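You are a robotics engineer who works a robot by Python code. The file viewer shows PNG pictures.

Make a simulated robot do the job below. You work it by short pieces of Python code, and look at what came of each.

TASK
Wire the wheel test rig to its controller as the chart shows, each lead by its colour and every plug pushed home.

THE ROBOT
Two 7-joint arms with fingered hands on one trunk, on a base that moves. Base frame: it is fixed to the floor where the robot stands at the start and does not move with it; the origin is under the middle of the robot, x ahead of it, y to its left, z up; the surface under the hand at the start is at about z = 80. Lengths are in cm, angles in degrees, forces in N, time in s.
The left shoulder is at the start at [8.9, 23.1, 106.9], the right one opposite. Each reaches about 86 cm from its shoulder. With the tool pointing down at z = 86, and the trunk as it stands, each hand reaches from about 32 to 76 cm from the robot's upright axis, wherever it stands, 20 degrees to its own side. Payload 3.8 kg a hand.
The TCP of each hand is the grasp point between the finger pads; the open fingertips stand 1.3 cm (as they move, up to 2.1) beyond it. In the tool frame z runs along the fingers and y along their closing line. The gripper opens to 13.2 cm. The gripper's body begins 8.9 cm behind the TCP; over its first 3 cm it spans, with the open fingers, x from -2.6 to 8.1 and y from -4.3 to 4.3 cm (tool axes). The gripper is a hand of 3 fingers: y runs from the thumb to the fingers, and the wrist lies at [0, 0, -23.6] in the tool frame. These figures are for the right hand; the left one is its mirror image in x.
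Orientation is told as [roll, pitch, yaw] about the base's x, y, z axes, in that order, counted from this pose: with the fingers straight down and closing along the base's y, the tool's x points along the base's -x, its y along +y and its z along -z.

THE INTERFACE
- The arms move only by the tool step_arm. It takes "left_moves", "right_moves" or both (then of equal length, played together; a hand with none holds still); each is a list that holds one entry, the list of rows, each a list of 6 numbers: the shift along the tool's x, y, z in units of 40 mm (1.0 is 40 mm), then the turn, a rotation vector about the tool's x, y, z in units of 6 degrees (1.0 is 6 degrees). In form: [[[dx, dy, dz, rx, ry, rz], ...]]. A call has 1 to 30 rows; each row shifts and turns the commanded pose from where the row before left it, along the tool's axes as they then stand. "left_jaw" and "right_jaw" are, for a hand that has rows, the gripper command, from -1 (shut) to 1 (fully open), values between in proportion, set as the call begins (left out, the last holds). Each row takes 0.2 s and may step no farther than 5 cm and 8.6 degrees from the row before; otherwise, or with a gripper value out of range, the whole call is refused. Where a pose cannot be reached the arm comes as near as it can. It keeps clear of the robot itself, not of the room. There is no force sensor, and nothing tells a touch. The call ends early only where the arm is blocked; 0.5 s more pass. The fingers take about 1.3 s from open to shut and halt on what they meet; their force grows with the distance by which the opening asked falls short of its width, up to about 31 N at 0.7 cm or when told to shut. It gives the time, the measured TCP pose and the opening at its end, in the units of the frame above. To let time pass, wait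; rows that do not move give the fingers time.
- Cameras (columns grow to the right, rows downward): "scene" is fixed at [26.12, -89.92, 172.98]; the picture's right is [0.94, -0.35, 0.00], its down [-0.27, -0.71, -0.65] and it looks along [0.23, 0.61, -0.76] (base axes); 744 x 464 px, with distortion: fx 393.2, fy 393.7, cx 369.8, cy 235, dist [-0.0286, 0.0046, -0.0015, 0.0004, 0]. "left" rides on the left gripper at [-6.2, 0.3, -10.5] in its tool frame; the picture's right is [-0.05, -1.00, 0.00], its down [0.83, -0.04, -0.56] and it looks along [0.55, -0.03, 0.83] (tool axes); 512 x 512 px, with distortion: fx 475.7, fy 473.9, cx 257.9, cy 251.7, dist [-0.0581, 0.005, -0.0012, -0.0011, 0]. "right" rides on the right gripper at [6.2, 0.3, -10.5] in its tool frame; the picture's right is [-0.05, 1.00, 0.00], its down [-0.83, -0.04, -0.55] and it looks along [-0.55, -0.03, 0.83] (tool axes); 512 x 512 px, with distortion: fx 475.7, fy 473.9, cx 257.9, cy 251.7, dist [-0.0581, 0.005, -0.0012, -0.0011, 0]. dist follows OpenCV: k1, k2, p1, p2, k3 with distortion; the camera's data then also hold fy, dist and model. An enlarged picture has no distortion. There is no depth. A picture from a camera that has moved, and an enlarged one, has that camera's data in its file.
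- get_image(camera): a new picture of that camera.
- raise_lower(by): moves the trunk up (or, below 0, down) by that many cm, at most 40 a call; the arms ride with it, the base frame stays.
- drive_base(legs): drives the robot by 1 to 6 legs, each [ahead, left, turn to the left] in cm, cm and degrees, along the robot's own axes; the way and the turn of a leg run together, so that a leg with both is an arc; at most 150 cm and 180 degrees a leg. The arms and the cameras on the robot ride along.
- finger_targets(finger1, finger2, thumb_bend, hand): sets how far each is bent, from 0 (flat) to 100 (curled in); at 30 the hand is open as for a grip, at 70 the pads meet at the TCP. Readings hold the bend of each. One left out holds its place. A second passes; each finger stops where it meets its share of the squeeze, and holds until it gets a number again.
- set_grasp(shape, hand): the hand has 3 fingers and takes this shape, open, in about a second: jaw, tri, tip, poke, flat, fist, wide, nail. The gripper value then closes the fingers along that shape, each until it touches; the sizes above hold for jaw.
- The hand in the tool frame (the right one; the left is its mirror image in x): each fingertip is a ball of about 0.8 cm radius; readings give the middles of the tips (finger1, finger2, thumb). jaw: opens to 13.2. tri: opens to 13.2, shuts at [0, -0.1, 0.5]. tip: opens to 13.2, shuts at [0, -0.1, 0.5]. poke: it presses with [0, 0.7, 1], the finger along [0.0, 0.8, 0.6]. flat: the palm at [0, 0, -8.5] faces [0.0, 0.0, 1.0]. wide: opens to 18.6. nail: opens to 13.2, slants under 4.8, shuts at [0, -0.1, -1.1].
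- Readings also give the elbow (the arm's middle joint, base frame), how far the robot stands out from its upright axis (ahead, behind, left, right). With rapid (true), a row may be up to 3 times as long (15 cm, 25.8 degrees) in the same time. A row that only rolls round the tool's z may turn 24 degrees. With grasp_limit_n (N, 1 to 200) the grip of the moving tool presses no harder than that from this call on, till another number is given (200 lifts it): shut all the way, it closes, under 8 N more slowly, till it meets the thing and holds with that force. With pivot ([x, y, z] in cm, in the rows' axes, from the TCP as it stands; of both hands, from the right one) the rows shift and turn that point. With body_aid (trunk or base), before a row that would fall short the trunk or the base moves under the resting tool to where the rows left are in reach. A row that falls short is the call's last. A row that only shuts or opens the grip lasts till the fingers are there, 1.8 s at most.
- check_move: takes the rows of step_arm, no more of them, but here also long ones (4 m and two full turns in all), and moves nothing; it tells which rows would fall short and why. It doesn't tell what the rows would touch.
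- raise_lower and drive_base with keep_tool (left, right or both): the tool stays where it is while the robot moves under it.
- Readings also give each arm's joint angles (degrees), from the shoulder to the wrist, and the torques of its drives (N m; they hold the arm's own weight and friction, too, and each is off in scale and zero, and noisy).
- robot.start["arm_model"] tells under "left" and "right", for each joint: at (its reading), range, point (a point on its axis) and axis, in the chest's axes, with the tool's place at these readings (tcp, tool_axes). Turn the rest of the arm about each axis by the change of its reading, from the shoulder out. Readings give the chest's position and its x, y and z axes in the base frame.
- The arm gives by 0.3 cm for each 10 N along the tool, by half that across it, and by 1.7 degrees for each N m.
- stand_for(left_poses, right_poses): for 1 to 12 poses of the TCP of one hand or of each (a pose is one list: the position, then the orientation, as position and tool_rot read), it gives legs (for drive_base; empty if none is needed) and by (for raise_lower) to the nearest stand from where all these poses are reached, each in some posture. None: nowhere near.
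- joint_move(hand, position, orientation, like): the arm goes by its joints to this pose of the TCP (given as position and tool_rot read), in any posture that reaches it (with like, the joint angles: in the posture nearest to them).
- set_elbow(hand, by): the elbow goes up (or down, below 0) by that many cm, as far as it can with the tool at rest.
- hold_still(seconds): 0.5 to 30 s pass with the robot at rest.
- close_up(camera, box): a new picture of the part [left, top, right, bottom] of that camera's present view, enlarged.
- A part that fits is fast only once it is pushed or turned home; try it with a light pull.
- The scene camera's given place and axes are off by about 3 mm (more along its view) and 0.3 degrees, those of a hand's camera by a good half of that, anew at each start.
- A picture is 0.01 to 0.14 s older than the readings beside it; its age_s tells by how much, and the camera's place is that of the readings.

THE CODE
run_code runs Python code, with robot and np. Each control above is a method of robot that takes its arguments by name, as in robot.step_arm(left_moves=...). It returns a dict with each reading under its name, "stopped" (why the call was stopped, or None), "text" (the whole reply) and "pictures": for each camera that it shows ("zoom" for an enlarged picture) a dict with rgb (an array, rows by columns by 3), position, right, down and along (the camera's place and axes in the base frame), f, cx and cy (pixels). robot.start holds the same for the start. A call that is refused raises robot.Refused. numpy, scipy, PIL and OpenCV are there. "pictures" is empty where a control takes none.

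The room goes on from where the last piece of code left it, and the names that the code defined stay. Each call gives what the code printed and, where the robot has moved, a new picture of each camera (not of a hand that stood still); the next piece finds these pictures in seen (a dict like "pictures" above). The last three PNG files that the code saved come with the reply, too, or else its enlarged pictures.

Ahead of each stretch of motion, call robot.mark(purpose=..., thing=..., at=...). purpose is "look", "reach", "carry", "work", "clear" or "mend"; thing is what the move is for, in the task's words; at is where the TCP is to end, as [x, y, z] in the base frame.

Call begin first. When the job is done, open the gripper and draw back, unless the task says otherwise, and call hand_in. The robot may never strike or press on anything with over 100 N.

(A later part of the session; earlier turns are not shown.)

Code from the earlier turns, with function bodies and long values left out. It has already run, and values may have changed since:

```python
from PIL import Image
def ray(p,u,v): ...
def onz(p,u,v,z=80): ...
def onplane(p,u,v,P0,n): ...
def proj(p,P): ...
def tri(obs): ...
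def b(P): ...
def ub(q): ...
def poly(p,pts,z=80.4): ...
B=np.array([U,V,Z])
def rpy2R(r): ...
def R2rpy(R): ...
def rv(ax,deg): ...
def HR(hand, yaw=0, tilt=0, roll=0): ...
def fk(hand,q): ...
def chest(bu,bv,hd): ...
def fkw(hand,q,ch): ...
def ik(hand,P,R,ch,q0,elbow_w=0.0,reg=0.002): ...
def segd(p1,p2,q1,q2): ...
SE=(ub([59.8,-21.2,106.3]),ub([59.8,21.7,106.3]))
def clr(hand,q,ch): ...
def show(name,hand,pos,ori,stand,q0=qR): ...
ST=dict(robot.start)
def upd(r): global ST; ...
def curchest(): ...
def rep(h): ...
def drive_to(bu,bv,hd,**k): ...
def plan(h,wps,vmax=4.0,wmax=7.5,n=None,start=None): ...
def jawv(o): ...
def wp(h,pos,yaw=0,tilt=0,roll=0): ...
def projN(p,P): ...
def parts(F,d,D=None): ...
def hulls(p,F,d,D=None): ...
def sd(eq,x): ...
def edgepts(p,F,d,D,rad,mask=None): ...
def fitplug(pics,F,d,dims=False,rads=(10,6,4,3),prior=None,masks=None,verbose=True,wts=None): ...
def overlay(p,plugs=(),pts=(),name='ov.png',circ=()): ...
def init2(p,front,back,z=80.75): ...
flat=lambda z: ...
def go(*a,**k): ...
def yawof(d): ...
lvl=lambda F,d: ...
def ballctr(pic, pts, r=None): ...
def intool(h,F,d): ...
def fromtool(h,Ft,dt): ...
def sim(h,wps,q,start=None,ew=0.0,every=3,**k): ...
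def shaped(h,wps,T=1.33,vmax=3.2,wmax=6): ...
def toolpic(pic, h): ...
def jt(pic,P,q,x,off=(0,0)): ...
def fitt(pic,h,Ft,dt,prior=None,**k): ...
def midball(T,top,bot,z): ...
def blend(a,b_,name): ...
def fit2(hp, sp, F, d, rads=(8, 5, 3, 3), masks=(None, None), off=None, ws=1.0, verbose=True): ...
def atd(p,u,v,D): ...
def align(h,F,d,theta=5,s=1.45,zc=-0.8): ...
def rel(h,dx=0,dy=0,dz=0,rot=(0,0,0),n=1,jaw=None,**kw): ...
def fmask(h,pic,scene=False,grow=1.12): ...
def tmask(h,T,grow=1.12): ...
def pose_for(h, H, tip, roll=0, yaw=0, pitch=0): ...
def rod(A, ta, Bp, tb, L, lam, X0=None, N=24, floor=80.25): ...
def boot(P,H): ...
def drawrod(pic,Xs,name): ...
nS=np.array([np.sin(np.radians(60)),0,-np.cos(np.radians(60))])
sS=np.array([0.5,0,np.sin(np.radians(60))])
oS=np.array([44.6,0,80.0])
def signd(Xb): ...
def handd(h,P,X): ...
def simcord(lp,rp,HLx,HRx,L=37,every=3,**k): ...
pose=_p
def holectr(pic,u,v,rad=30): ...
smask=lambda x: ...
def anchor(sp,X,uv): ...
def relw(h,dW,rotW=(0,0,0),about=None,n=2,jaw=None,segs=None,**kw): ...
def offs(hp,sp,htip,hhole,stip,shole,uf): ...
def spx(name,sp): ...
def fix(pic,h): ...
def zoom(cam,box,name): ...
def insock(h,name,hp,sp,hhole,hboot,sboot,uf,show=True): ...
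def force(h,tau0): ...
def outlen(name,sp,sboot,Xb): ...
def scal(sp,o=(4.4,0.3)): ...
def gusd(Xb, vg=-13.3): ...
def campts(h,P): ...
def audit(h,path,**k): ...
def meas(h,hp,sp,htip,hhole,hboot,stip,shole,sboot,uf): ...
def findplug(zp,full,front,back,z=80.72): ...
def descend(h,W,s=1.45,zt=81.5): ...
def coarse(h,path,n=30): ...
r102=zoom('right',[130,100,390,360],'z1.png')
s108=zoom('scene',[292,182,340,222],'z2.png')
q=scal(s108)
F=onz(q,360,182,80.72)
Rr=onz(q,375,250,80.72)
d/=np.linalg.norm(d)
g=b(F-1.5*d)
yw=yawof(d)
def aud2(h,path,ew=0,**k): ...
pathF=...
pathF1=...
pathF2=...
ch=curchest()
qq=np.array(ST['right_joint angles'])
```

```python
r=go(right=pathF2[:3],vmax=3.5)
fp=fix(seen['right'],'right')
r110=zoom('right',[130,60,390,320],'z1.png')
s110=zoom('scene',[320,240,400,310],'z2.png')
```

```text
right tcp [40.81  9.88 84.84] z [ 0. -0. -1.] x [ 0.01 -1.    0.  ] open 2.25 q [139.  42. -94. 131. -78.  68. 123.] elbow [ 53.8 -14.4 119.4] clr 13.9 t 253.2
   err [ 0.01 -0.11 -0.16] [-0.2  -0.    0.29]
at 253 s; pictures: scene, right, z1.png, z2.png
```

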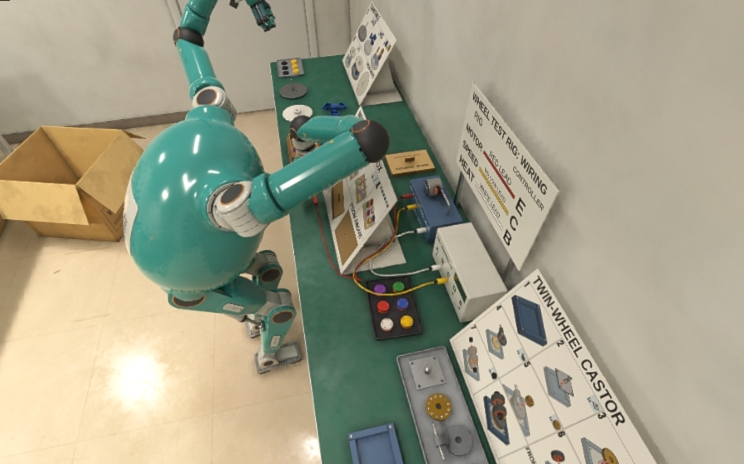

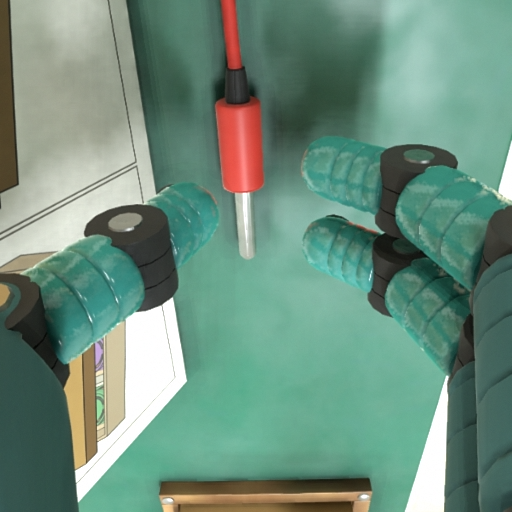

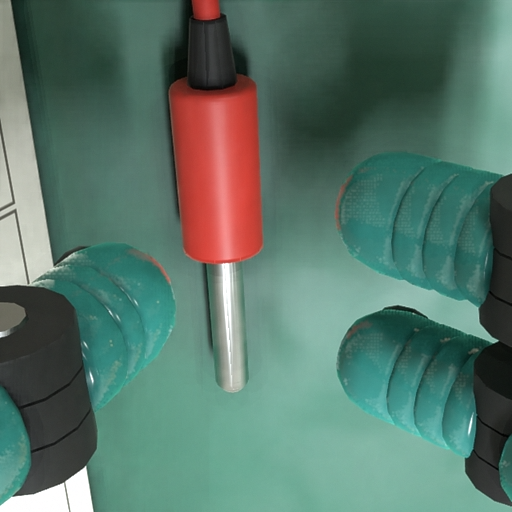

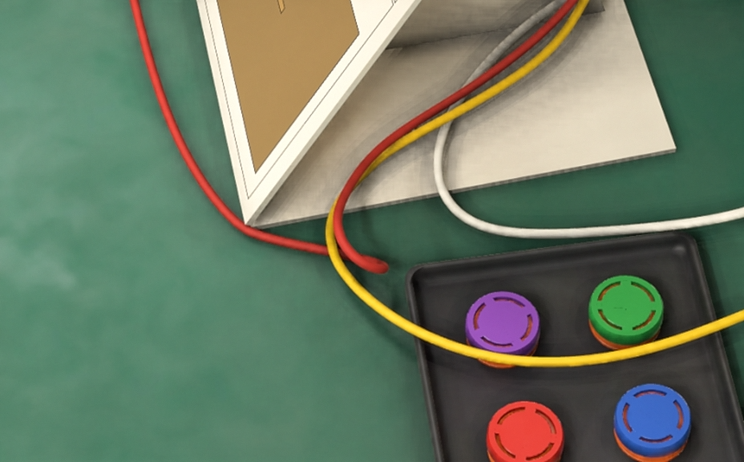

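```python
W=findplug(r110,fp,(243,188),(238,101))
print(b(W[0]),yawof(W[1]),intool('right',*W))
for px in((125,0),(160,230),(186,378)): print(b(onz(fp,*px,80.1)))
print(b(onplane(fp,80,497,ub([0,21.7,0]),ub([0,1,0]))))
overlay(r110,[W],name='z1.png')
P=wp('right',[b(W[0])[0],10,81.35],yawof(W[1]))
for t in([0,-4.75,-3.7],[0,-3.1,-1.2],[0,-4.0,-8]):
    x=b(P[0]+P[1]@np.array(t));print(x,-(x-oS)@nS)
```

```text
F [ 51.53 -10.86  80.72] d [0.485, 0.874, 0.0] yaw 61.0 pitch 0.0 med 0.00 n 2 
F [ 51.53 -10.86  80.72] d [0.485, 0.874, 0.0] yaw 61.0 pitch 0.0 med 0.00 n 1 
[ 51.53 -10.86  80.72] 60.98392132651021 (array([ 20.83, -10.5 ,   4.19]), array([-0.87, -0.49, -0.  ]))
[ 51.16 -23.82  80.1 ]
[ 58.61 -10.84  80.1 ]
[66.3   2.97 80.1 ]
[99.84 21.7  73.67]
[55.68  7.7  85.05] -7.069690792195835
[54.24  8.5  82.55] -7.070104488766166
[55.02  8.06 89.35] -4.351697017909619
at 253 s; pictures: z1.png
```

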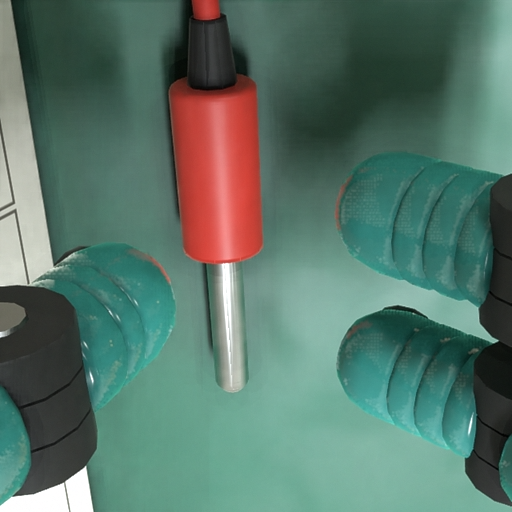

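```python
fp=fix(robot.get_image(camera='right')['pictures']['right'],'right')
W=findplug(r110,fp,(243,188),(238,101))
print(b(W[0]),yawof(W[1]),intool('right',*W))
for px in((125,0),(160,230),(186,378)): print(b(onz(fp,*px,80.1)))
print(b(onplane(fp,80,497,ub([0,21.7,0]),ub([0,1,0]))))
overlay(r110,[W],name='z1.png')
P=wp('right',[b(W[0])[0],10,81.35],yawof(W[1]))
for t in([0,-4.75,-3.7],[0,-3.1,-1.2],[0,-4.0,-8]):
    x=b(P[0]+P[1]@np.array(t));print(x,-(x-oS)@nS)
```

```text
F [41.24 10.95 80.72] d [0.007, 1.0, 0.0] yaw 89.6 pitch 0.0 med 0.74 n 106 
F [41.23 10.86 80.88] d [0.006, 1.0, 0.0] yaw 89.6 pitch 0.0 med 0.61 n 107 
[41.24 10.95 80.72] 89.58126007296525 (array([-1.08, -0.44,  4.12]), array([-1.  , -0.02, -0.  ]))
[44.38  5.04 80.1 ]
[44.55 12.99 80.1 ]
[44.62 21.33 80.1 ]
[48.19 21.7  85.83]
[45.99  9.97 85.05] 1.3228541093380575
[44.34  9.98 82.55] 1.5017578640216316
[45.24  9.97 89.35] 4.122355816012407
at 253 s; pictures: z1.png
```

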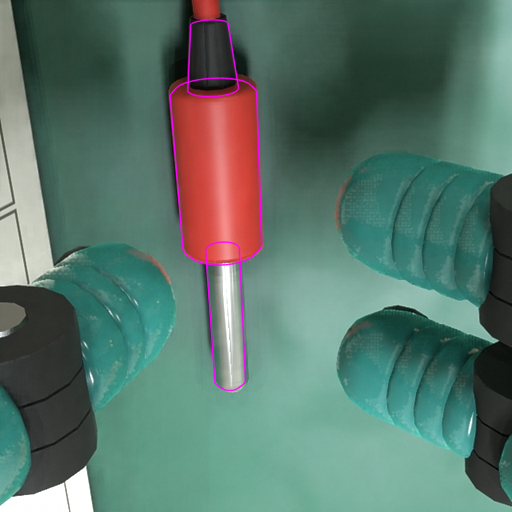

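```python
g=b(W[0]-1.55*W[1]);yw=yawof(W[1]);g[0]-=0.17
r=go(right=[wp('right',[g[0],g[1],83.3],yw,0,-2),wp('right',[g[0],g[1],82.1],yw,0,-2)],vmax=1.0)
tau0=np.array(ST['right_joint torques'])
r111=zoom('right',[130,100,390,360],'z1.png')
W=fitplug([r111],*W,prior=flat(80.72),rads=(14,8,4,3))
print(intool('right',*W)); overlay(r111,[W],name='z1.png')
```

```text
right tcp [41.05  9.36 82.09] z [ 0.03 -0.   -1.  ] x [-0.01 -1.    0.  ] open 2.25 q [137.  40. -97. 132. -84.  66. 128.] elbow [ 54.3 -14.1 117.9] clr 12.4 t 254.2
   err [-0.01 -0.04 -0.01] [ 0.    0.4  -0.18]
F [41.41 10.94 80.72] d [0.01, 1.0, 0.001] yaw 89.4 pitch 0.0 med 0.74 n 104 
(array([-1.59, -0.31,  1.38]), array([-1.,  0., -0.]))
at 254 s; pictures: scene, right, z1.png
```

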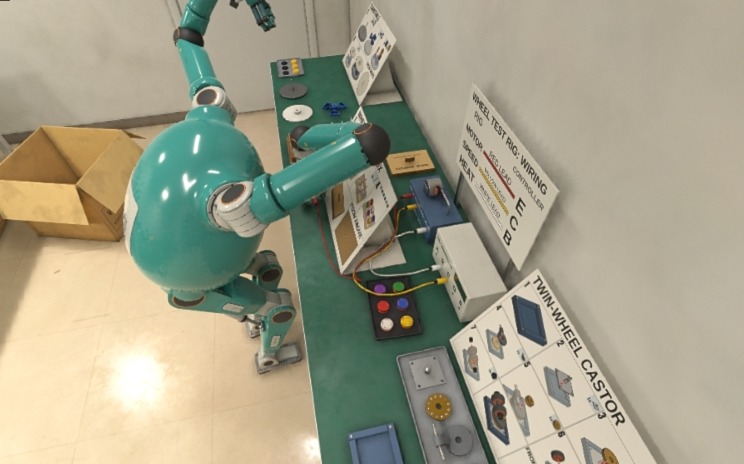

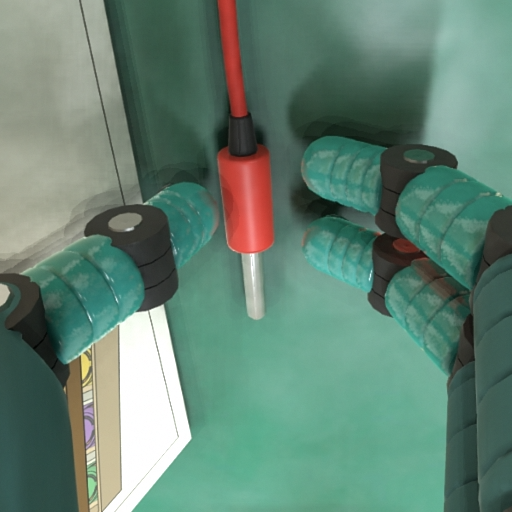

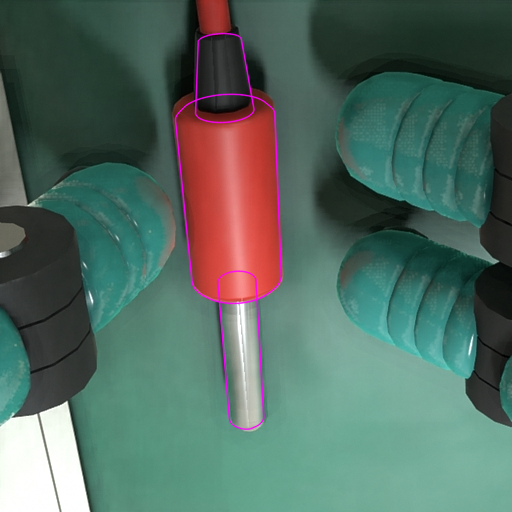

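```python
r=relw('right',[0.08,0.0,-0.88],n=2)
f=force('right',tau0);print(f)
r112=zoom('right',[130,100,390,360],'z2.png')
if ST['right_position'][2]<81.58 and f[2]<-1 and abs(f[0])<2.5:
    r=rel('right',n=3,jaw=-1,grasp_limit_n=6)
    r=relw('right',[0,0,0.15],n=4)
    print(force('right',tau0))
r113=zoom('right',[130,100,390,360],'z1.png')
```

```text
right tcp [41.04  9.51 81.32] z [ 0.03  0.   -1.  ] x [-0.01 -1.   -0.  ] open 2.26 q [136.  40. -98. 132. -85.  66. 128.] elbow [ 54.7 -13.5 117.5] clr 11.9 t 255.1
   moved [-0.01  0.15 -0.77] [[1.22, 1.71, 0.46], [-1.16, 1.75, 0.5], [-0.07, -1.95, 0.43]] [12.24, 2.95, 4.78, -0.57, -0.2, 0.18, -0.03]
[ 0.7  0.4 -5.9]
right tcp [41.03  9.53 81.3 ] z [ 0.03  0.   -1.  ] x [-0.01 -1.   -0.  ] open 1.15 q [136.  40. -98. 132. -86.  66. 128.] elbow [ 54.7 -13.5 117.5] clr 11.9 t 256.4
right tcp [41.3   9.44 81.43] z [ 0.02 -0.   -1.  ] x [-0.01 -1.    0.  ] open 1.15 q [136.  40. -98. 132. -85.  66. 128.] elbow [ 54.7 -13.5 117.5] clr 11.9 t 257.6
   moved [ 0.27 -0.1   0.13] [[1.18, 1.33, 0.5], [-1.17, 1.39, 0.55], [0.11, -1.3, 0.3]] [14.15, 3.07, 5.89, -0.57, -0.07, 0.19, -0.03]
[ 0.1  0.  -0.1]
at 258 s; pictures: scene, right, z2.png, z1.png
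```

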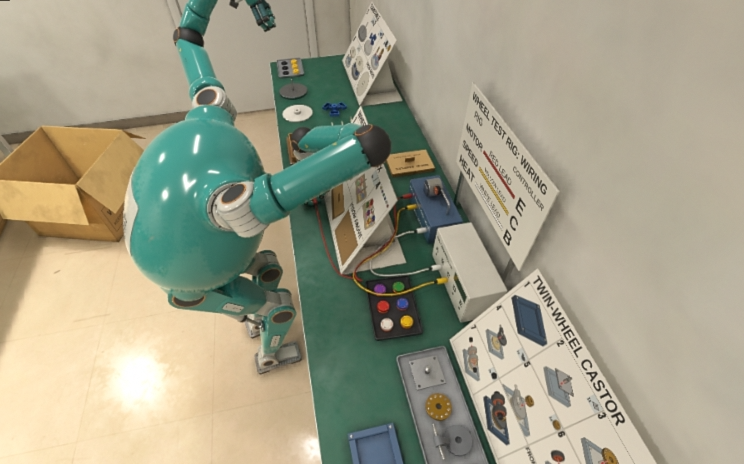

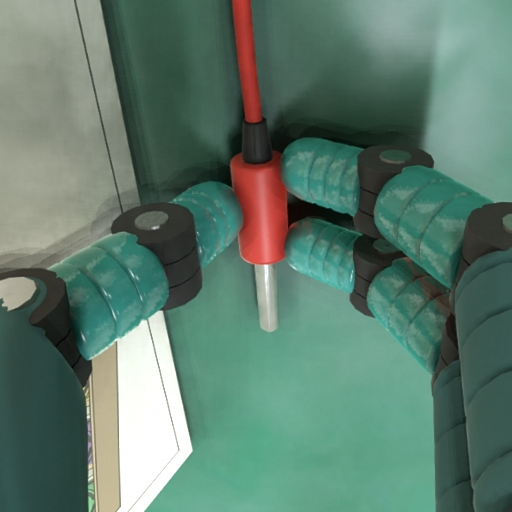

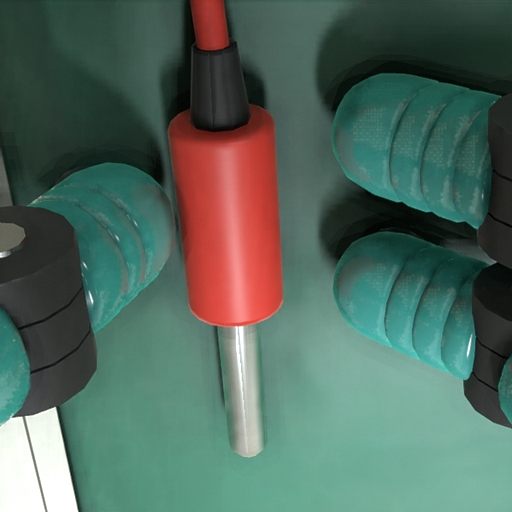

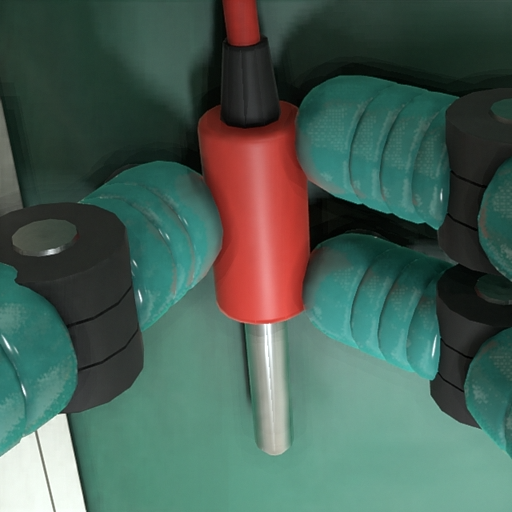

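```python
He=(np.array([-1.35,0.1,0.7]),np.array([-1.,0.02,0.005]))
Pe=pose_for('right',He,np.array([71.4,-40.85,83.65])+[-0.9,0,0],roll=-2,pitch=0.5);print(b(Pe[0]))
pathG=[wp('right',[41.0,8.8,85.5],89,0,-1),wp('right',[41.5,4.5,91.5],85,0),wp('right',[45,-3,97.5],75,0),wp('right',[47.5,-15,100],58,0),wp('right',[47.5,-30,100.5],26,0),wp('right',[49.5,-43.5,98],-6,0),wp('right',[57,-44.5,94],-4,0),wp('right',[64.5,-41.5,89.5],-1,0.5,-2),Pe]
aud2('right',pathG,vmax=3.6);print(coarse('right',pathG))
```

```text
[ 66.22 -40.94  84.34]
0 [41.2  9.3 82.7] e0.0 [137.  41. -96. 132. -83.  67. 127.] elb [ 54. -14. 118.] clr 12.6 up 13.1 cam 8.8 fing 2.2
1 [41.   8.9 85.2] e0.0 [140.  44. -94. 133. -78.  68. 125.] elb [ 54. -16. 120.] clr 14.2 up 14.7 cam 10.2 fing 3.6
2 [41.2  7.4 88.3] e0.0 [142.  49. -91. 134. -72.  70. 124.] elb [ 53. -18. 121.] clr 16.0 up 16.5 cam 11.7 fing 4.9
3 [41.4  5.  91. ] e0.0 [144.  55. -88. 136. -67.  73. 121.] elb [ 52. -22. 122.] clr 17.7 up 17.9 cam 13.0 fing 6.0
4 [42.1  2.6 93.5] e0.0 [146.  62. -87. 137. -63.  76. 119.] elb [ 50. -25. 123.] clr 17.7 up 19.6 cam 13.9 fing 6.6
5 [43.6  0.1 95.7] e0.0 [147.  69. -86. 137. -59.  80. 116.] elb [ 49. -29. 123.] clr 16.2 up 21.4 cam 14.2 fing 6.5
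6 [44.9 -2.7 97.4] e0.0 [148.  76. -86. 136. -57.  83. 114.] elb [ 47. -32. 123.] clr 14.9 up 23.2 cam 14.2 fing 6.3
7 [45.7 -5.8 98.4] e0.0 [148.  82. -86. 137. -56.  87. 113.] elb [ 45. -36. 122.] clr 14.1 up 25.2 cam 14.5 fing 6.2
8 [46.5 -9.2 99.2] e0.0 [149.  90. -86. 137. -55.  90. 111.] elb [ 43. -39. 121.] clr 13.3 up 27.3 cam 14.8 fing 6.1
9 [ 47.2 -12.7  99.8] e0.0 [149.  97. -86. 136. -55.  94. 110.] elb [ 40. -41. 119.] clr 12.6 up 29.2 cam 15.0 fing 5.6
10 [ 47.6 -16.1 100.1] e0.0 [149. 103. -87. 136. -56.  98. 109.] elb [ 37. -44. 118.] clr 12.2 up 30.9 cam 15.3 fing 5.1
11 [ 47.7 -19.5 100.2] e0.0 [148. 110. -87. 135. -57. 102. 110.] elb [ 35. -45. 116.] clr 12.1 up 32.5 cam 16.1 fing 4.7
12 [ 47.5 -23.  100.4] e0.0 [148. 116. -87. 134. -58. 105. 111.] elb [ 32. -47. 115.] clr 12.5 up 33.8 cam 17.7 fing 4.6
13 [ 47.3 -26.5 100.5] e0.0 [148. 122. -86. 132. -60. 109. 111.] elb [ 29. -48. 113.] clr 13.5 up 34.7 cam 19.5 fing 5.4
14 [ 47.5 -29.8 100.5] e0.0 [147. 126. -86. 129. -63. 111. 111.] elb [ 27. -48. 112.] clr 15.0 up 35.3 cam 20.9 fing 7.9
15 [ 47.9 -33.3 100.3] e0.0 [145. 129. -87. 125. -66. 113. 111.] elb [ 25. -48. 111.] clr 16.9 up 35.7 cam 21.9 fing 11.2
16 [ 48.4 -36.9  99.9] e0.0 [144. 132. -88. 120. -70. 114. 109.] elb [ 24. -49. 111.] clr 19.4 up 35.9 cam 23.1 fing 13.7
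17 [ 48.9 -40.3  99.2] e0.0 [143. 134. -89. 116. -74. 113. 109.] elb [ 23. -49. 110.] clr 22.0 up 35.9 cam 24.3 fing 16.0
18 [ 49.3 -42.8  98.4] e0.0 [141. 135. -90. 112. -76. 112. 111.] elb [ 22. -49. 110.] clr 24.0 up 35.9 cam 25.1 fing 17.9
19 [ 50.3 -44.   97.4] e0.0 [140. 135. -93. 109. -78. 110. 111.] elb [ 23. -49. 110.] clr 24.7 up 35.8 cam 25.0 fing 18.8
20 [ 53.7 -44.6  95.6] e0.0 [139. 130. -97. 104. -79. 104. 108.] elb [ 25. -48. 111.] clr 24.1 up 35.7 cam 23.6 fing 18.7
21 [ 57.3 -44.5  93.8] e0.0 [ 138.  124. -101.   99.  -79.   99.  106.] elb [ 28. -48. 113.] clr 23.4 up 35.0 cam 22.1 fing 18.5
22 [ 60.5 -43.4  92.3] e0.0 [ 136.  118. -104.   96.  -79.   94.  106.] elb [ 31. -47. 113.] clr 22.0 up 34.0 cam 20.2 fing 18.1
23 [ 63.4 -42.   90.6] e0.0 [ 134.  113. -107.   93.  -78.   89.  107.] elb [ 34. -46. 114.] clr 20.6 up 32.8 cam 18.5 fing 18.0
24 [ 65.2 -41.3  88.3] e0.0 [ 132.  109. -109.   91.  -77.   84.  107.] elb [ 36. -46. 114.] clr 20.1 up 31.8 cam 17.7 fing 18.7
25 [ 66.  -41.   85.7] e0.0 [ 129.  107. -111.   90.  -77.   79.  106.] elb [ 37. -45. 114.] clr 20.0 up 31.1 cam 17.5 fing 19.8
26 [ 66.2 -40.9  84.3] e0.0 [ 128.  106. -112.   90.  -76.   76.  106.] elb [ 37. -45. 114.] clr 19.8 up 30.8 cam 17.6 fing 20.3
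every row is in reach
right fingertips at the last pose, as now bent (base frame): [[59.3, -47.4, 83.9], [61.7, -47.7, 83.9], [60.2, -50.2, 84.1]]
at 258 s; pictures: scene
```

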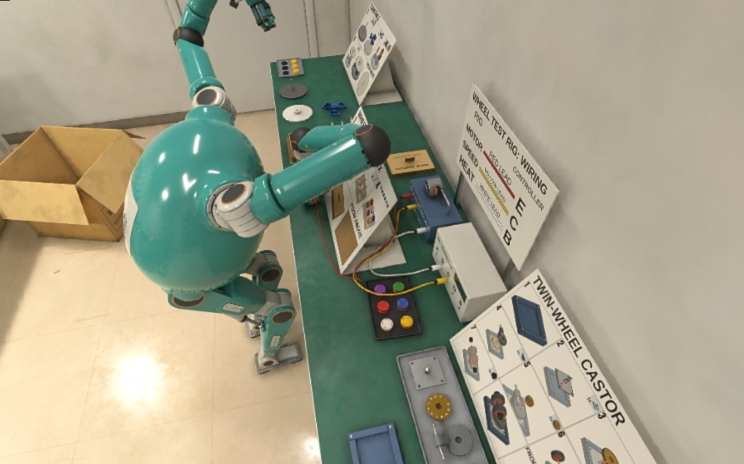

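```python
pathG=[wp('right',[41.0,8.8,85.5],89,0,-1),wp('right',[41.5,4.5,91.5],85,0),wp('right',[45,-3,97.5],75,0),wp('right',[47.5,-15,99.5],58,0),wp('right',[47.5,-30,99],26,0),wp('right',[49.5,-43,96.5],-4,0),wp('right',[56,-44.5,94],-4,0)]
robot.mark(purpose='carry',thing='red plug to E',at=Pe[0].tolist())
r=go(right=pathG,vmax=3.2)
r114=zoom('right',[130,100,390,360],'z1.png')
s114=zoom('scene',[300,220,480,370],'z2.png')
```

```text
right tcp [ 55.72 -44.66  93.91] z [ 0.01  0.   -1.  ] x [-1.    0.07 -0.01] open 1.15 q [121. 127. -88. 102. -75.  95. 106.] elbow [ 25.9 -47.7 114.3] clr 23.7 t 262.9
   err [-0.28 -0.16 -0.09] [ 0.08 -0.31 -0.3 ]
at 263 s; pictures: scene, right, z1.png, z2.png
```

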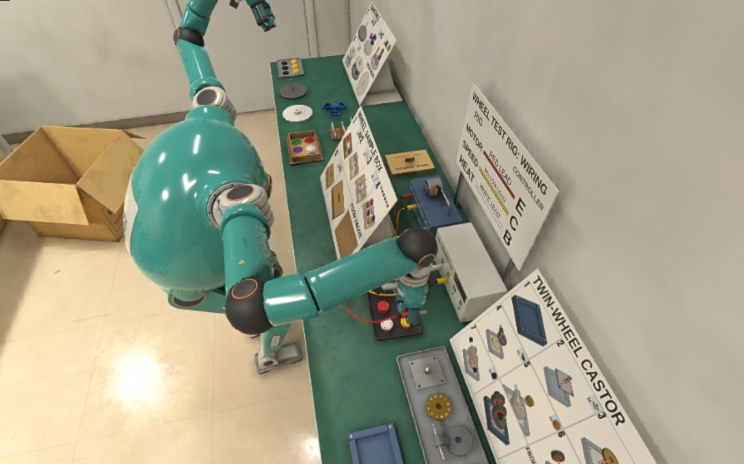

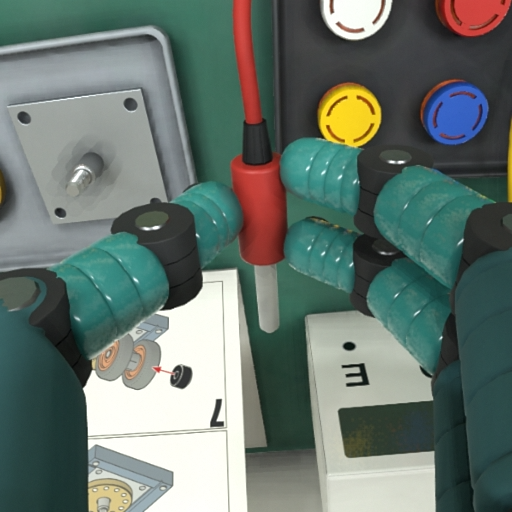

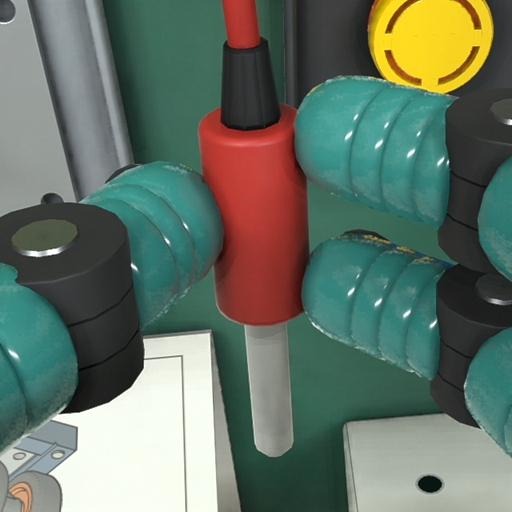

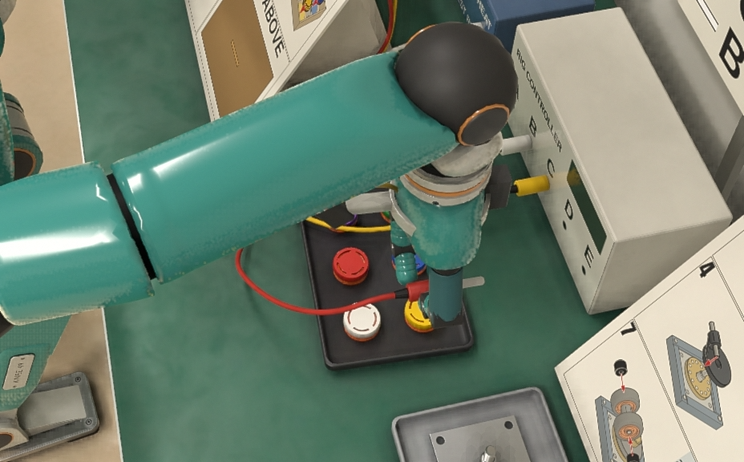

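```python
r=go(right=[wp('right',[64,-41.7,89.8],-1.5,0.5,-2),Pe],vmax=2.8)
tau0=np.array(ST['right_joint torques'])
r115=zoom('right',[130,120,390,380],'z1.png')
s115=zoom('scene',[438,298,470,318],'z2.png')
print(spx('E',s115))
s116=zoom('scene',[320,240,480,360],'z3.png')
```

```text
right tcp [ 66.06 -40.83  84.48] z [ 0.01 -0.04 -1.  ] x [-1.    0.01 -0.01] open 1.15 q [110. 107. -92.  90. -77.  78. 107.] elbow [ 37.  -45.2 113.8] clr 19.8 t 265.0
   err [-0.16  0.11  0.14] [-0.01 -0.05 -0.09]
[449.73 231.6 ]
at 265 s; pictures: scene, right, z1.png, z2.png, z3.png
```

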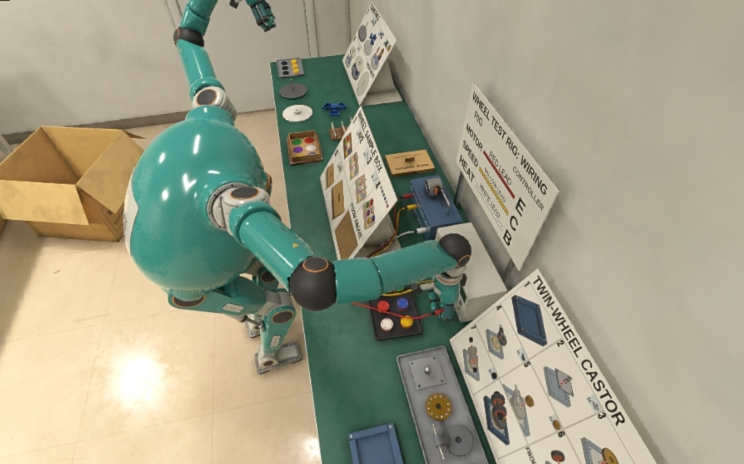

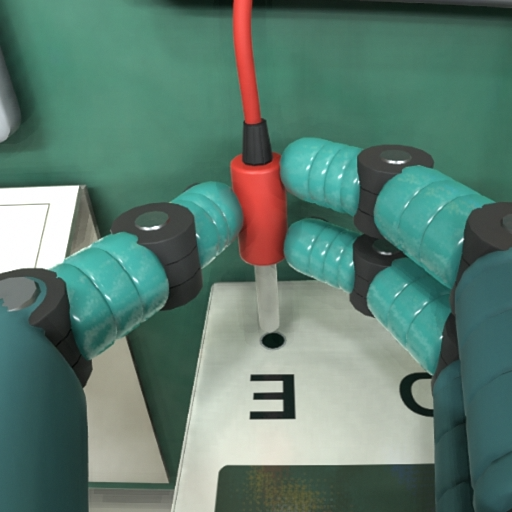

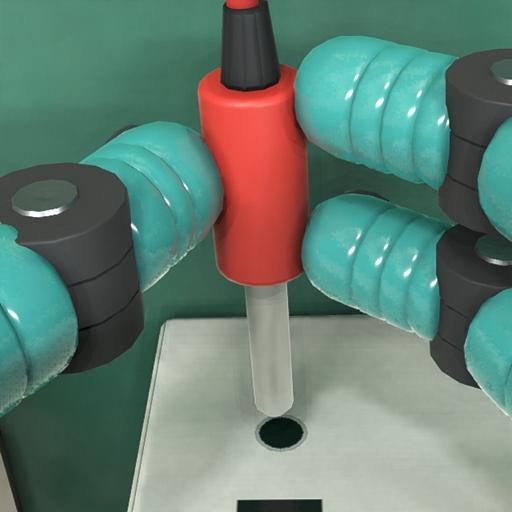

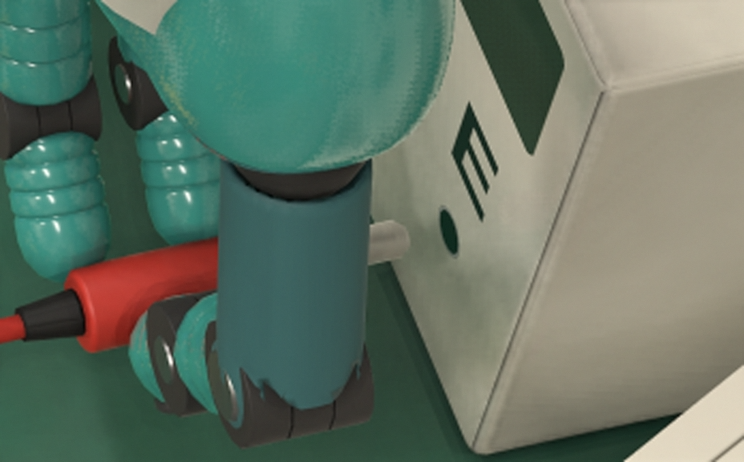

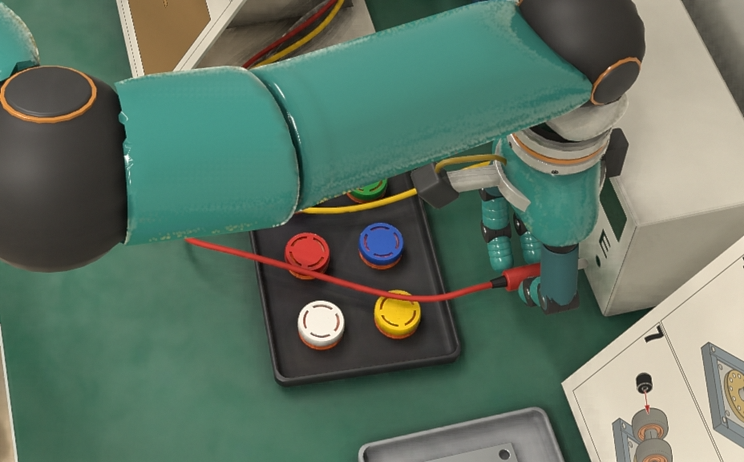

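```python
X,Tt,Wq,q=meas('right',r115,s115,(274,404),(282,433),(245,6),(405,240),(450,232),(20,327),71.4)
```

```text
scene off mrad [3.86 2.08]
hole [ 71.4  -40.79  83.55] hole-tip [ 0.89  0.08 -0.22] [0.01, 0.01] [0.01, 0.01] len 6.83 yaw 0.2 pitch 0.2 tool (array([-1.52, -0.01,  0.73]), array([-1.  ,  0.02,  0.01]))
at 265 s; pictures: z1.png, z2.png
```

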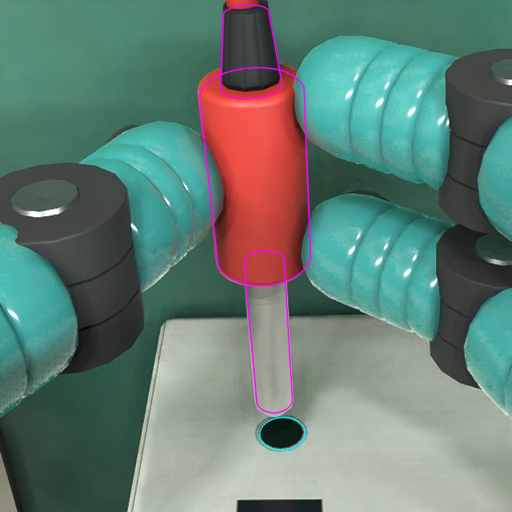

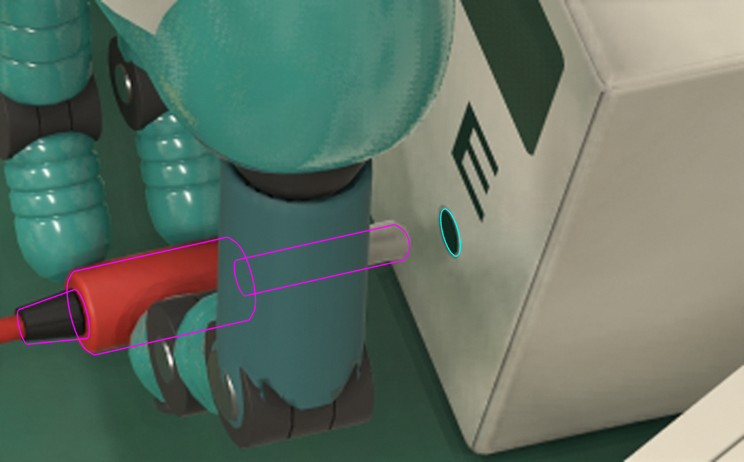

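```python
robot.mark(purpose='work',thing='red plug into E',at=ub([69.1,-40.8,84.0]).tolist())
r=relw('right',[1.8,0.06,-0.22],segs=[[0.45,0.06,-0.22]],n=5)
print(force('right',tau0))
r117=zoom('right',[130,100,390,360],'z1.png')
s117=zoom('scene',[438,298,470,318],'z2.png')
```

```text
right tcp [ 68.01 -40.76  84.32] z [ 0.01 -0.03 -1.  ] x [-1.    0.01 -0.01] open 1.14 q [110. 104. -92.  86. -76.  79. 106.] elbow [ 38.8 -44.8 113. ] clr 19.9 t 266.2
   moved [ 1.95  0.07 -0.16] [[1.18, 1.33, 0.5], [-1.21, 1.3, 0.55], [0.11, -1.3, 0.3]] [9.22, 4.07, 7.62, -1.29, -0.03, -0.13, -0.07]
[1.1 0.6 1.9]
at 266 s; pictures: scene, right, z1.png, z2.png
```

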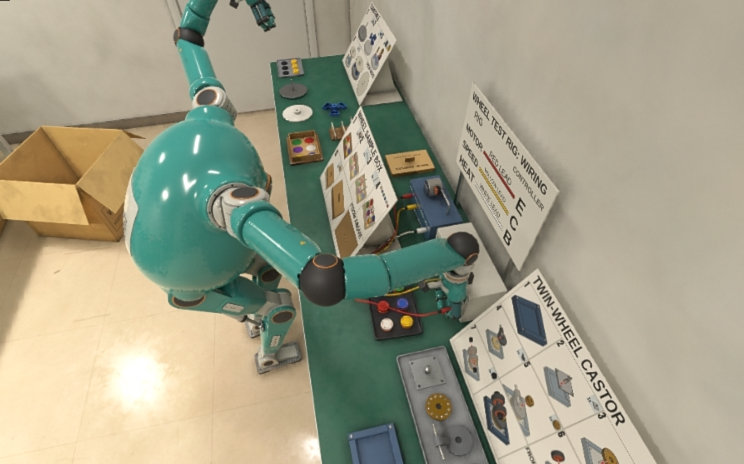

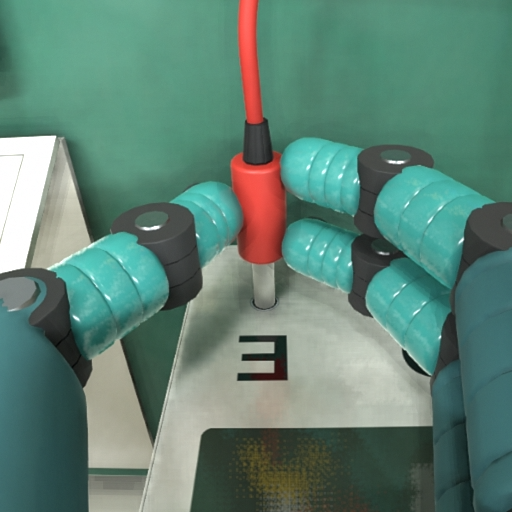

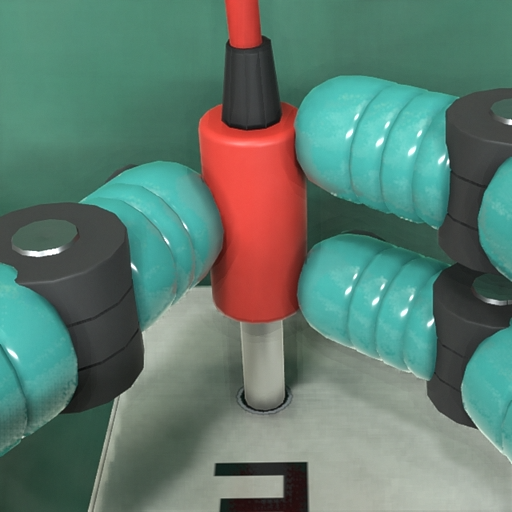

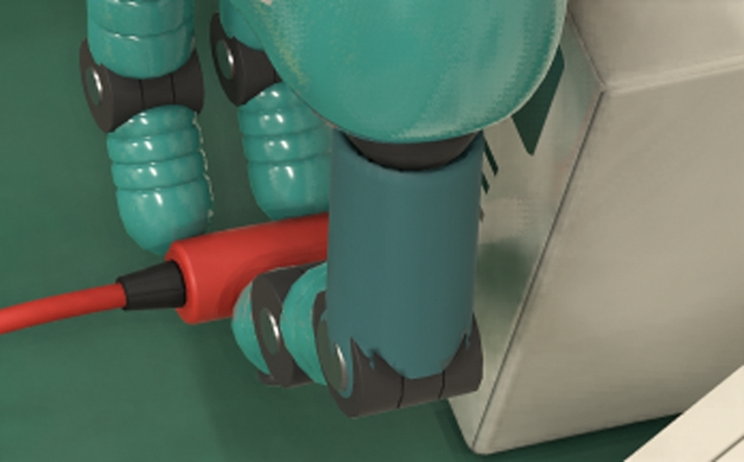

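```python
X,Wq,q=insock('right','E',r117,s117,(264,399),(248,42),(120,294),71.4,show=False)
d=B@Wq[1];L_=np.linalg.norm(X-pose('right')[0]);cv,cz=np.clip([d[1]*3.3,d[2]*3.3],-0.15,0.15);print(cv,cz)
r=relw('right',[0.85,cv,cz],segs=[[0.1,cv,cz]],n=4,jaw=-1,grasp_limit_n=13)
print(force('right',tau0))
r118=zoom('right',[130,100,390,360],'z1.png')
s118=zoom('scene',[438,298,470,318],'z2.png')
```

```text
scene off mrad [3.76 2.48]
hole [ 71.4  -40.77  83.62] [0.02, 0.02] out 2.02 yaw -1.4 pitch -0.8 tool (array([-1.37,  0.07,  0.68]), array([-1.  , -0.01,  0.02])) hole-tcp [ 3.39 -0.02 -0.7 ]
-0.08016049382746805 -0.04340353524111448
right tcp [ 68.63 -40.92  84.28] z [ 0.01 -0.03 -1.  ] x [-1.    0.01 -0.01] open 1.11 q [114. 102. -97.  83. -76.  78. 104.] elbow [ 39.8 -44.  113.2] clr 20.0 t 267.2
   moved [ 0.63 -0.16 -0.04] [[1.13, 1.35, 0.4], [-1.18, 1.25, 0.33], [-0.06, -1.29, 0.3]] [9.91, 2.97, 7.76, -2.15, -0.42, -0.68, -0.02]
[ 4.1 -0.1  0.9]
at 267 s; pictures: scene, right, z1.png, z2.png
```

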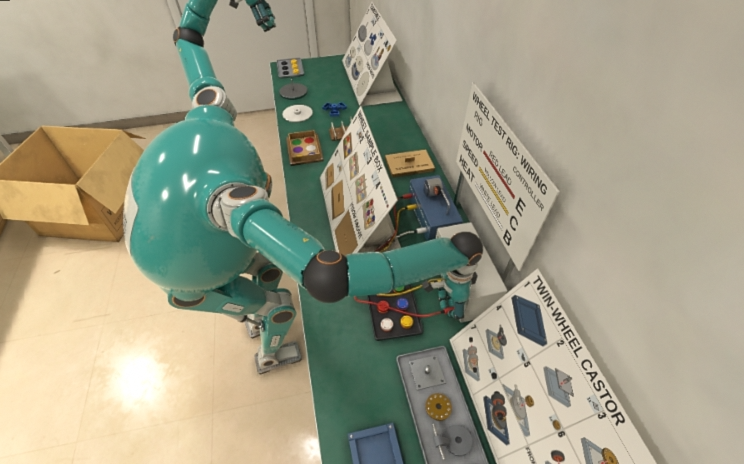

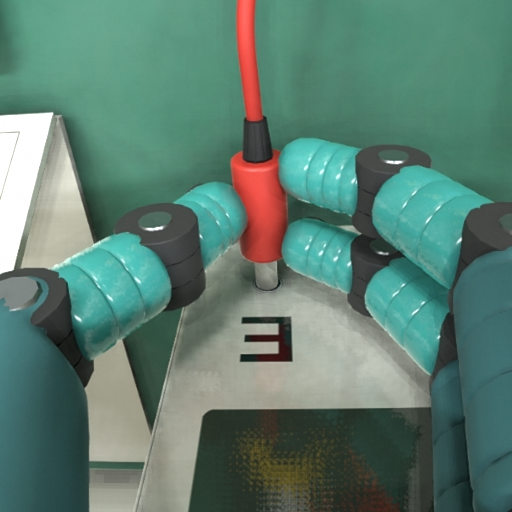

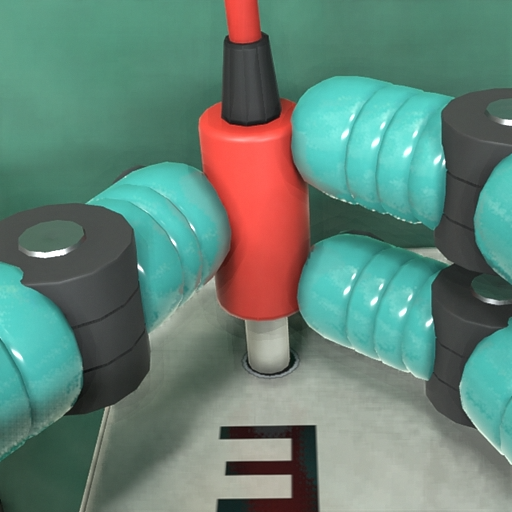

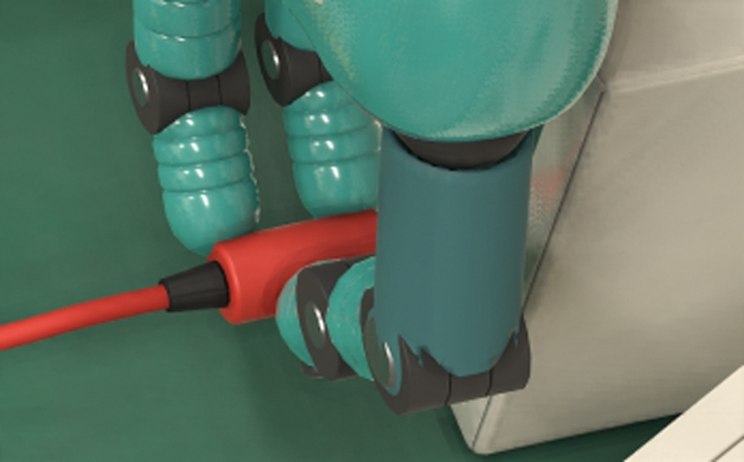

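```python
X,Wq,q=insock('right','E',r118,s118,(269,364),(246,38),(162,296),71.4,show=False)
r=relw('right',[-0.2,0,0],n=2,jaw=jawv(2.0))
r=relw('right',[-0.88,0.12,-0.3],rotW=(0,-4.5,0),n=2)
tau0=np.array(ST['right_joint torques'])
r119=zoom('right',[130,100,390,360],'z1.png')
s119=zoom('scene',[438,298,470,318],'z2.png')
Image.blend(Image.fromarray(r119['rgb']),Image.fromarray(r102['rgb']),0.5).save('z3.png')
```

```text
scene off mrad [3.57 1.68]
hole [ 71.4  -40.85  83.58] [0.04, 0.04] out 1.33 yaw 0.1 pitch 0.2 tool (array([-1.43,  0.11,  0.71]), array([-1.  ,  0.01,  0.  ])) hole-tcp [ 2.77  0.07 -0.7 ]
right tcp [ 68.68 -40.93  84.3 ] z [ 0.01 -0.04 -1.  ] x [-1.    0.01 -0.01] open 1.7 q [114. 102. -97.  84. -76.  78. 105.] elbow [ 39.6 -44.1 113.4] clr 20.0 t 268.0
   moved [ 0.04 -0.    0.02] [[1.22, 1.66, 0.49], [-1.19, 1.6, 0.5], [-0.02, -1.57, 0.42]] [9.13, 3.22, 6.76, -1.28, -0.01, 0.16, -0.05]
right tcp [ 67.61 -40.83  83.82] z [ 0.08 -0.04 -1.  ] x [-1.    0.01 -0.08] open 2.14 q [113. 107. -97.  91. -78.  73. 108.] elbow [ 37.1 -45.5 113.6] clr 19.4 t 268.9
   moved [-1.06  0.1  -0.48] [[1.22, 1.8, 0.54], [-1.17, 1.84, 0.55], [0.05, -1.83, 0.44]] [8.51, 3.04, 7.04, -1.34, 0.04, 0.22, -0.06]
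at 269 s; pictures: scene, right, z1.png, z2.png, z3.png
```

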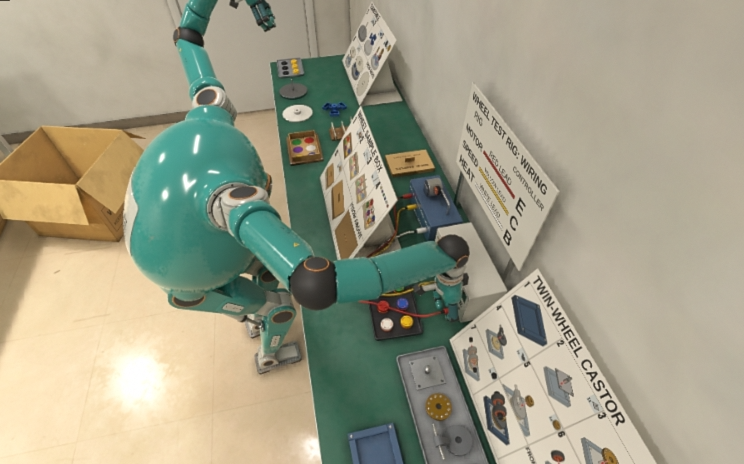

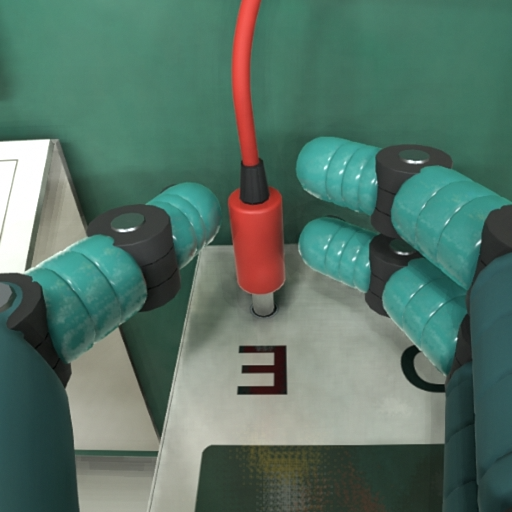

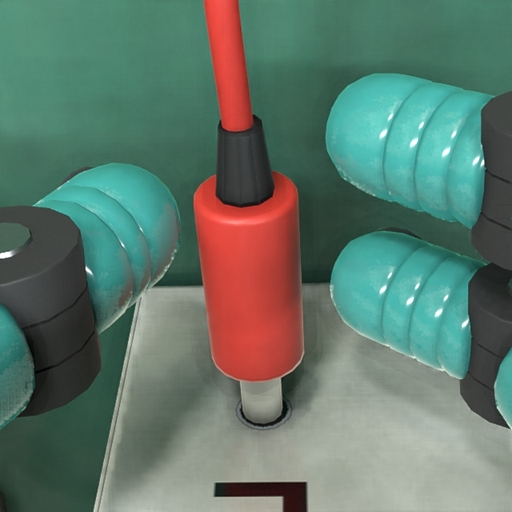

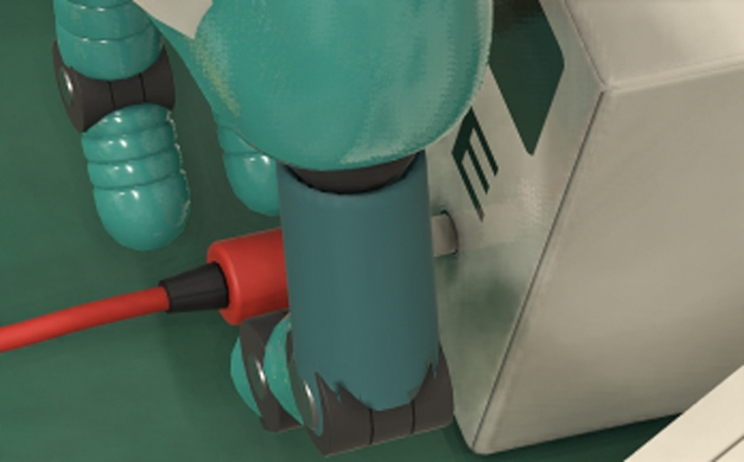

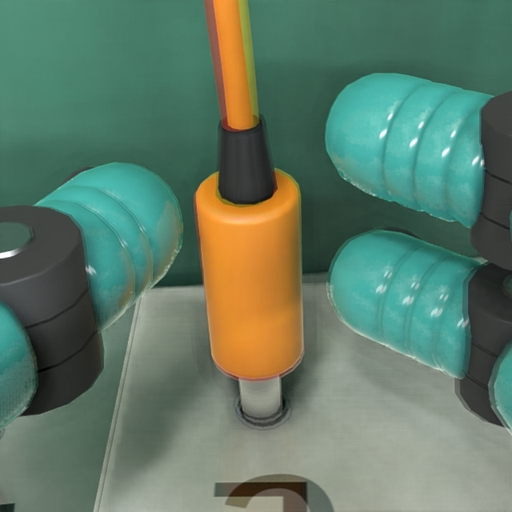

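```python
X,Wq,q=insock('right','E',r119,s119,(263,411),(239,124),(162,297),71.4,show=False)
F_,d_=intool('right',*Wq);ax=F_-d_*F_[0]/d_[0];print('axis at tcp',ax)
if abs(ax[2]-0.36)<0.2:
    dz=float(np.clip(-(ax[2]-0.36),-0.1,0.1))
    r=relw('right',[0.1,-0.06,dz],n=4,jaw=-1,grasp_limit_n=25)
    print(force('right',tau0))
    r=relw('right',[1.5,-0.03,0.0],n=4)
    print(force('right',tau0))
r120=zoom('right',[130,100,390,360],'z1.png'); s120=zoom('scene',[438,298,470,318],'z2.png')
```

```text
scene off mrad [3.75 2.17]
hole [ 71.4  -40.79  83.59] [0.01, 0.01] out 1.30 yaw 0.1 pitch 0.7 tool (array([-2.46,  0.07,  0.45]), array([-1.  ,  0.01,  0.07])) hole-tcp [ 3.79  0.03 -0.23]
axis at tcp [0.   0.04 0.28]
right tcp [ 67.71 -40.84  84.01] z [ 0.08 -0.04 -1.  ] x [-1.    0.01 -0.08] open 0.92 q [113. 107. -97.  91. -78.  73. 108.] elbow [ 37.  -45.3 113.4] clr 19.5 t 270.3
   moved [ 0.09 -0.02  0.19] [[1.22, 0.88, 0.38], [-1.27, 1.3, 0.51], [0.1, -1.29, 0.31]] [8.51, 3.35, 7.43, -1.39, -0.19, -0.26, -0.05]
[ 2.  -0.6 -0.4]
right tcp [ 68.72 -40.97  83.98] z [ 0.08 -0.04 -1.  ] x [-1.    0.01 -0.08] open 0.97 q [113. 105. -96.  88. -78.  73. 107.] elbow [ 38.1 -44.6 113.5] clr 19.8 t 271.5
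   moved [ 1.01 -0.13 -0.03] [[1.22, 0.88, 0.38], [-1.27, 1.3, 0.51], [-0.08, -1.22, 0.32]] [11.74, 2.16, 10.13, -3.3, -1.0, -2.16, -0.04]
[10.8 -1.6  1.8]
at 271 s; pictures: scene, right, z1.png, z2.png
```

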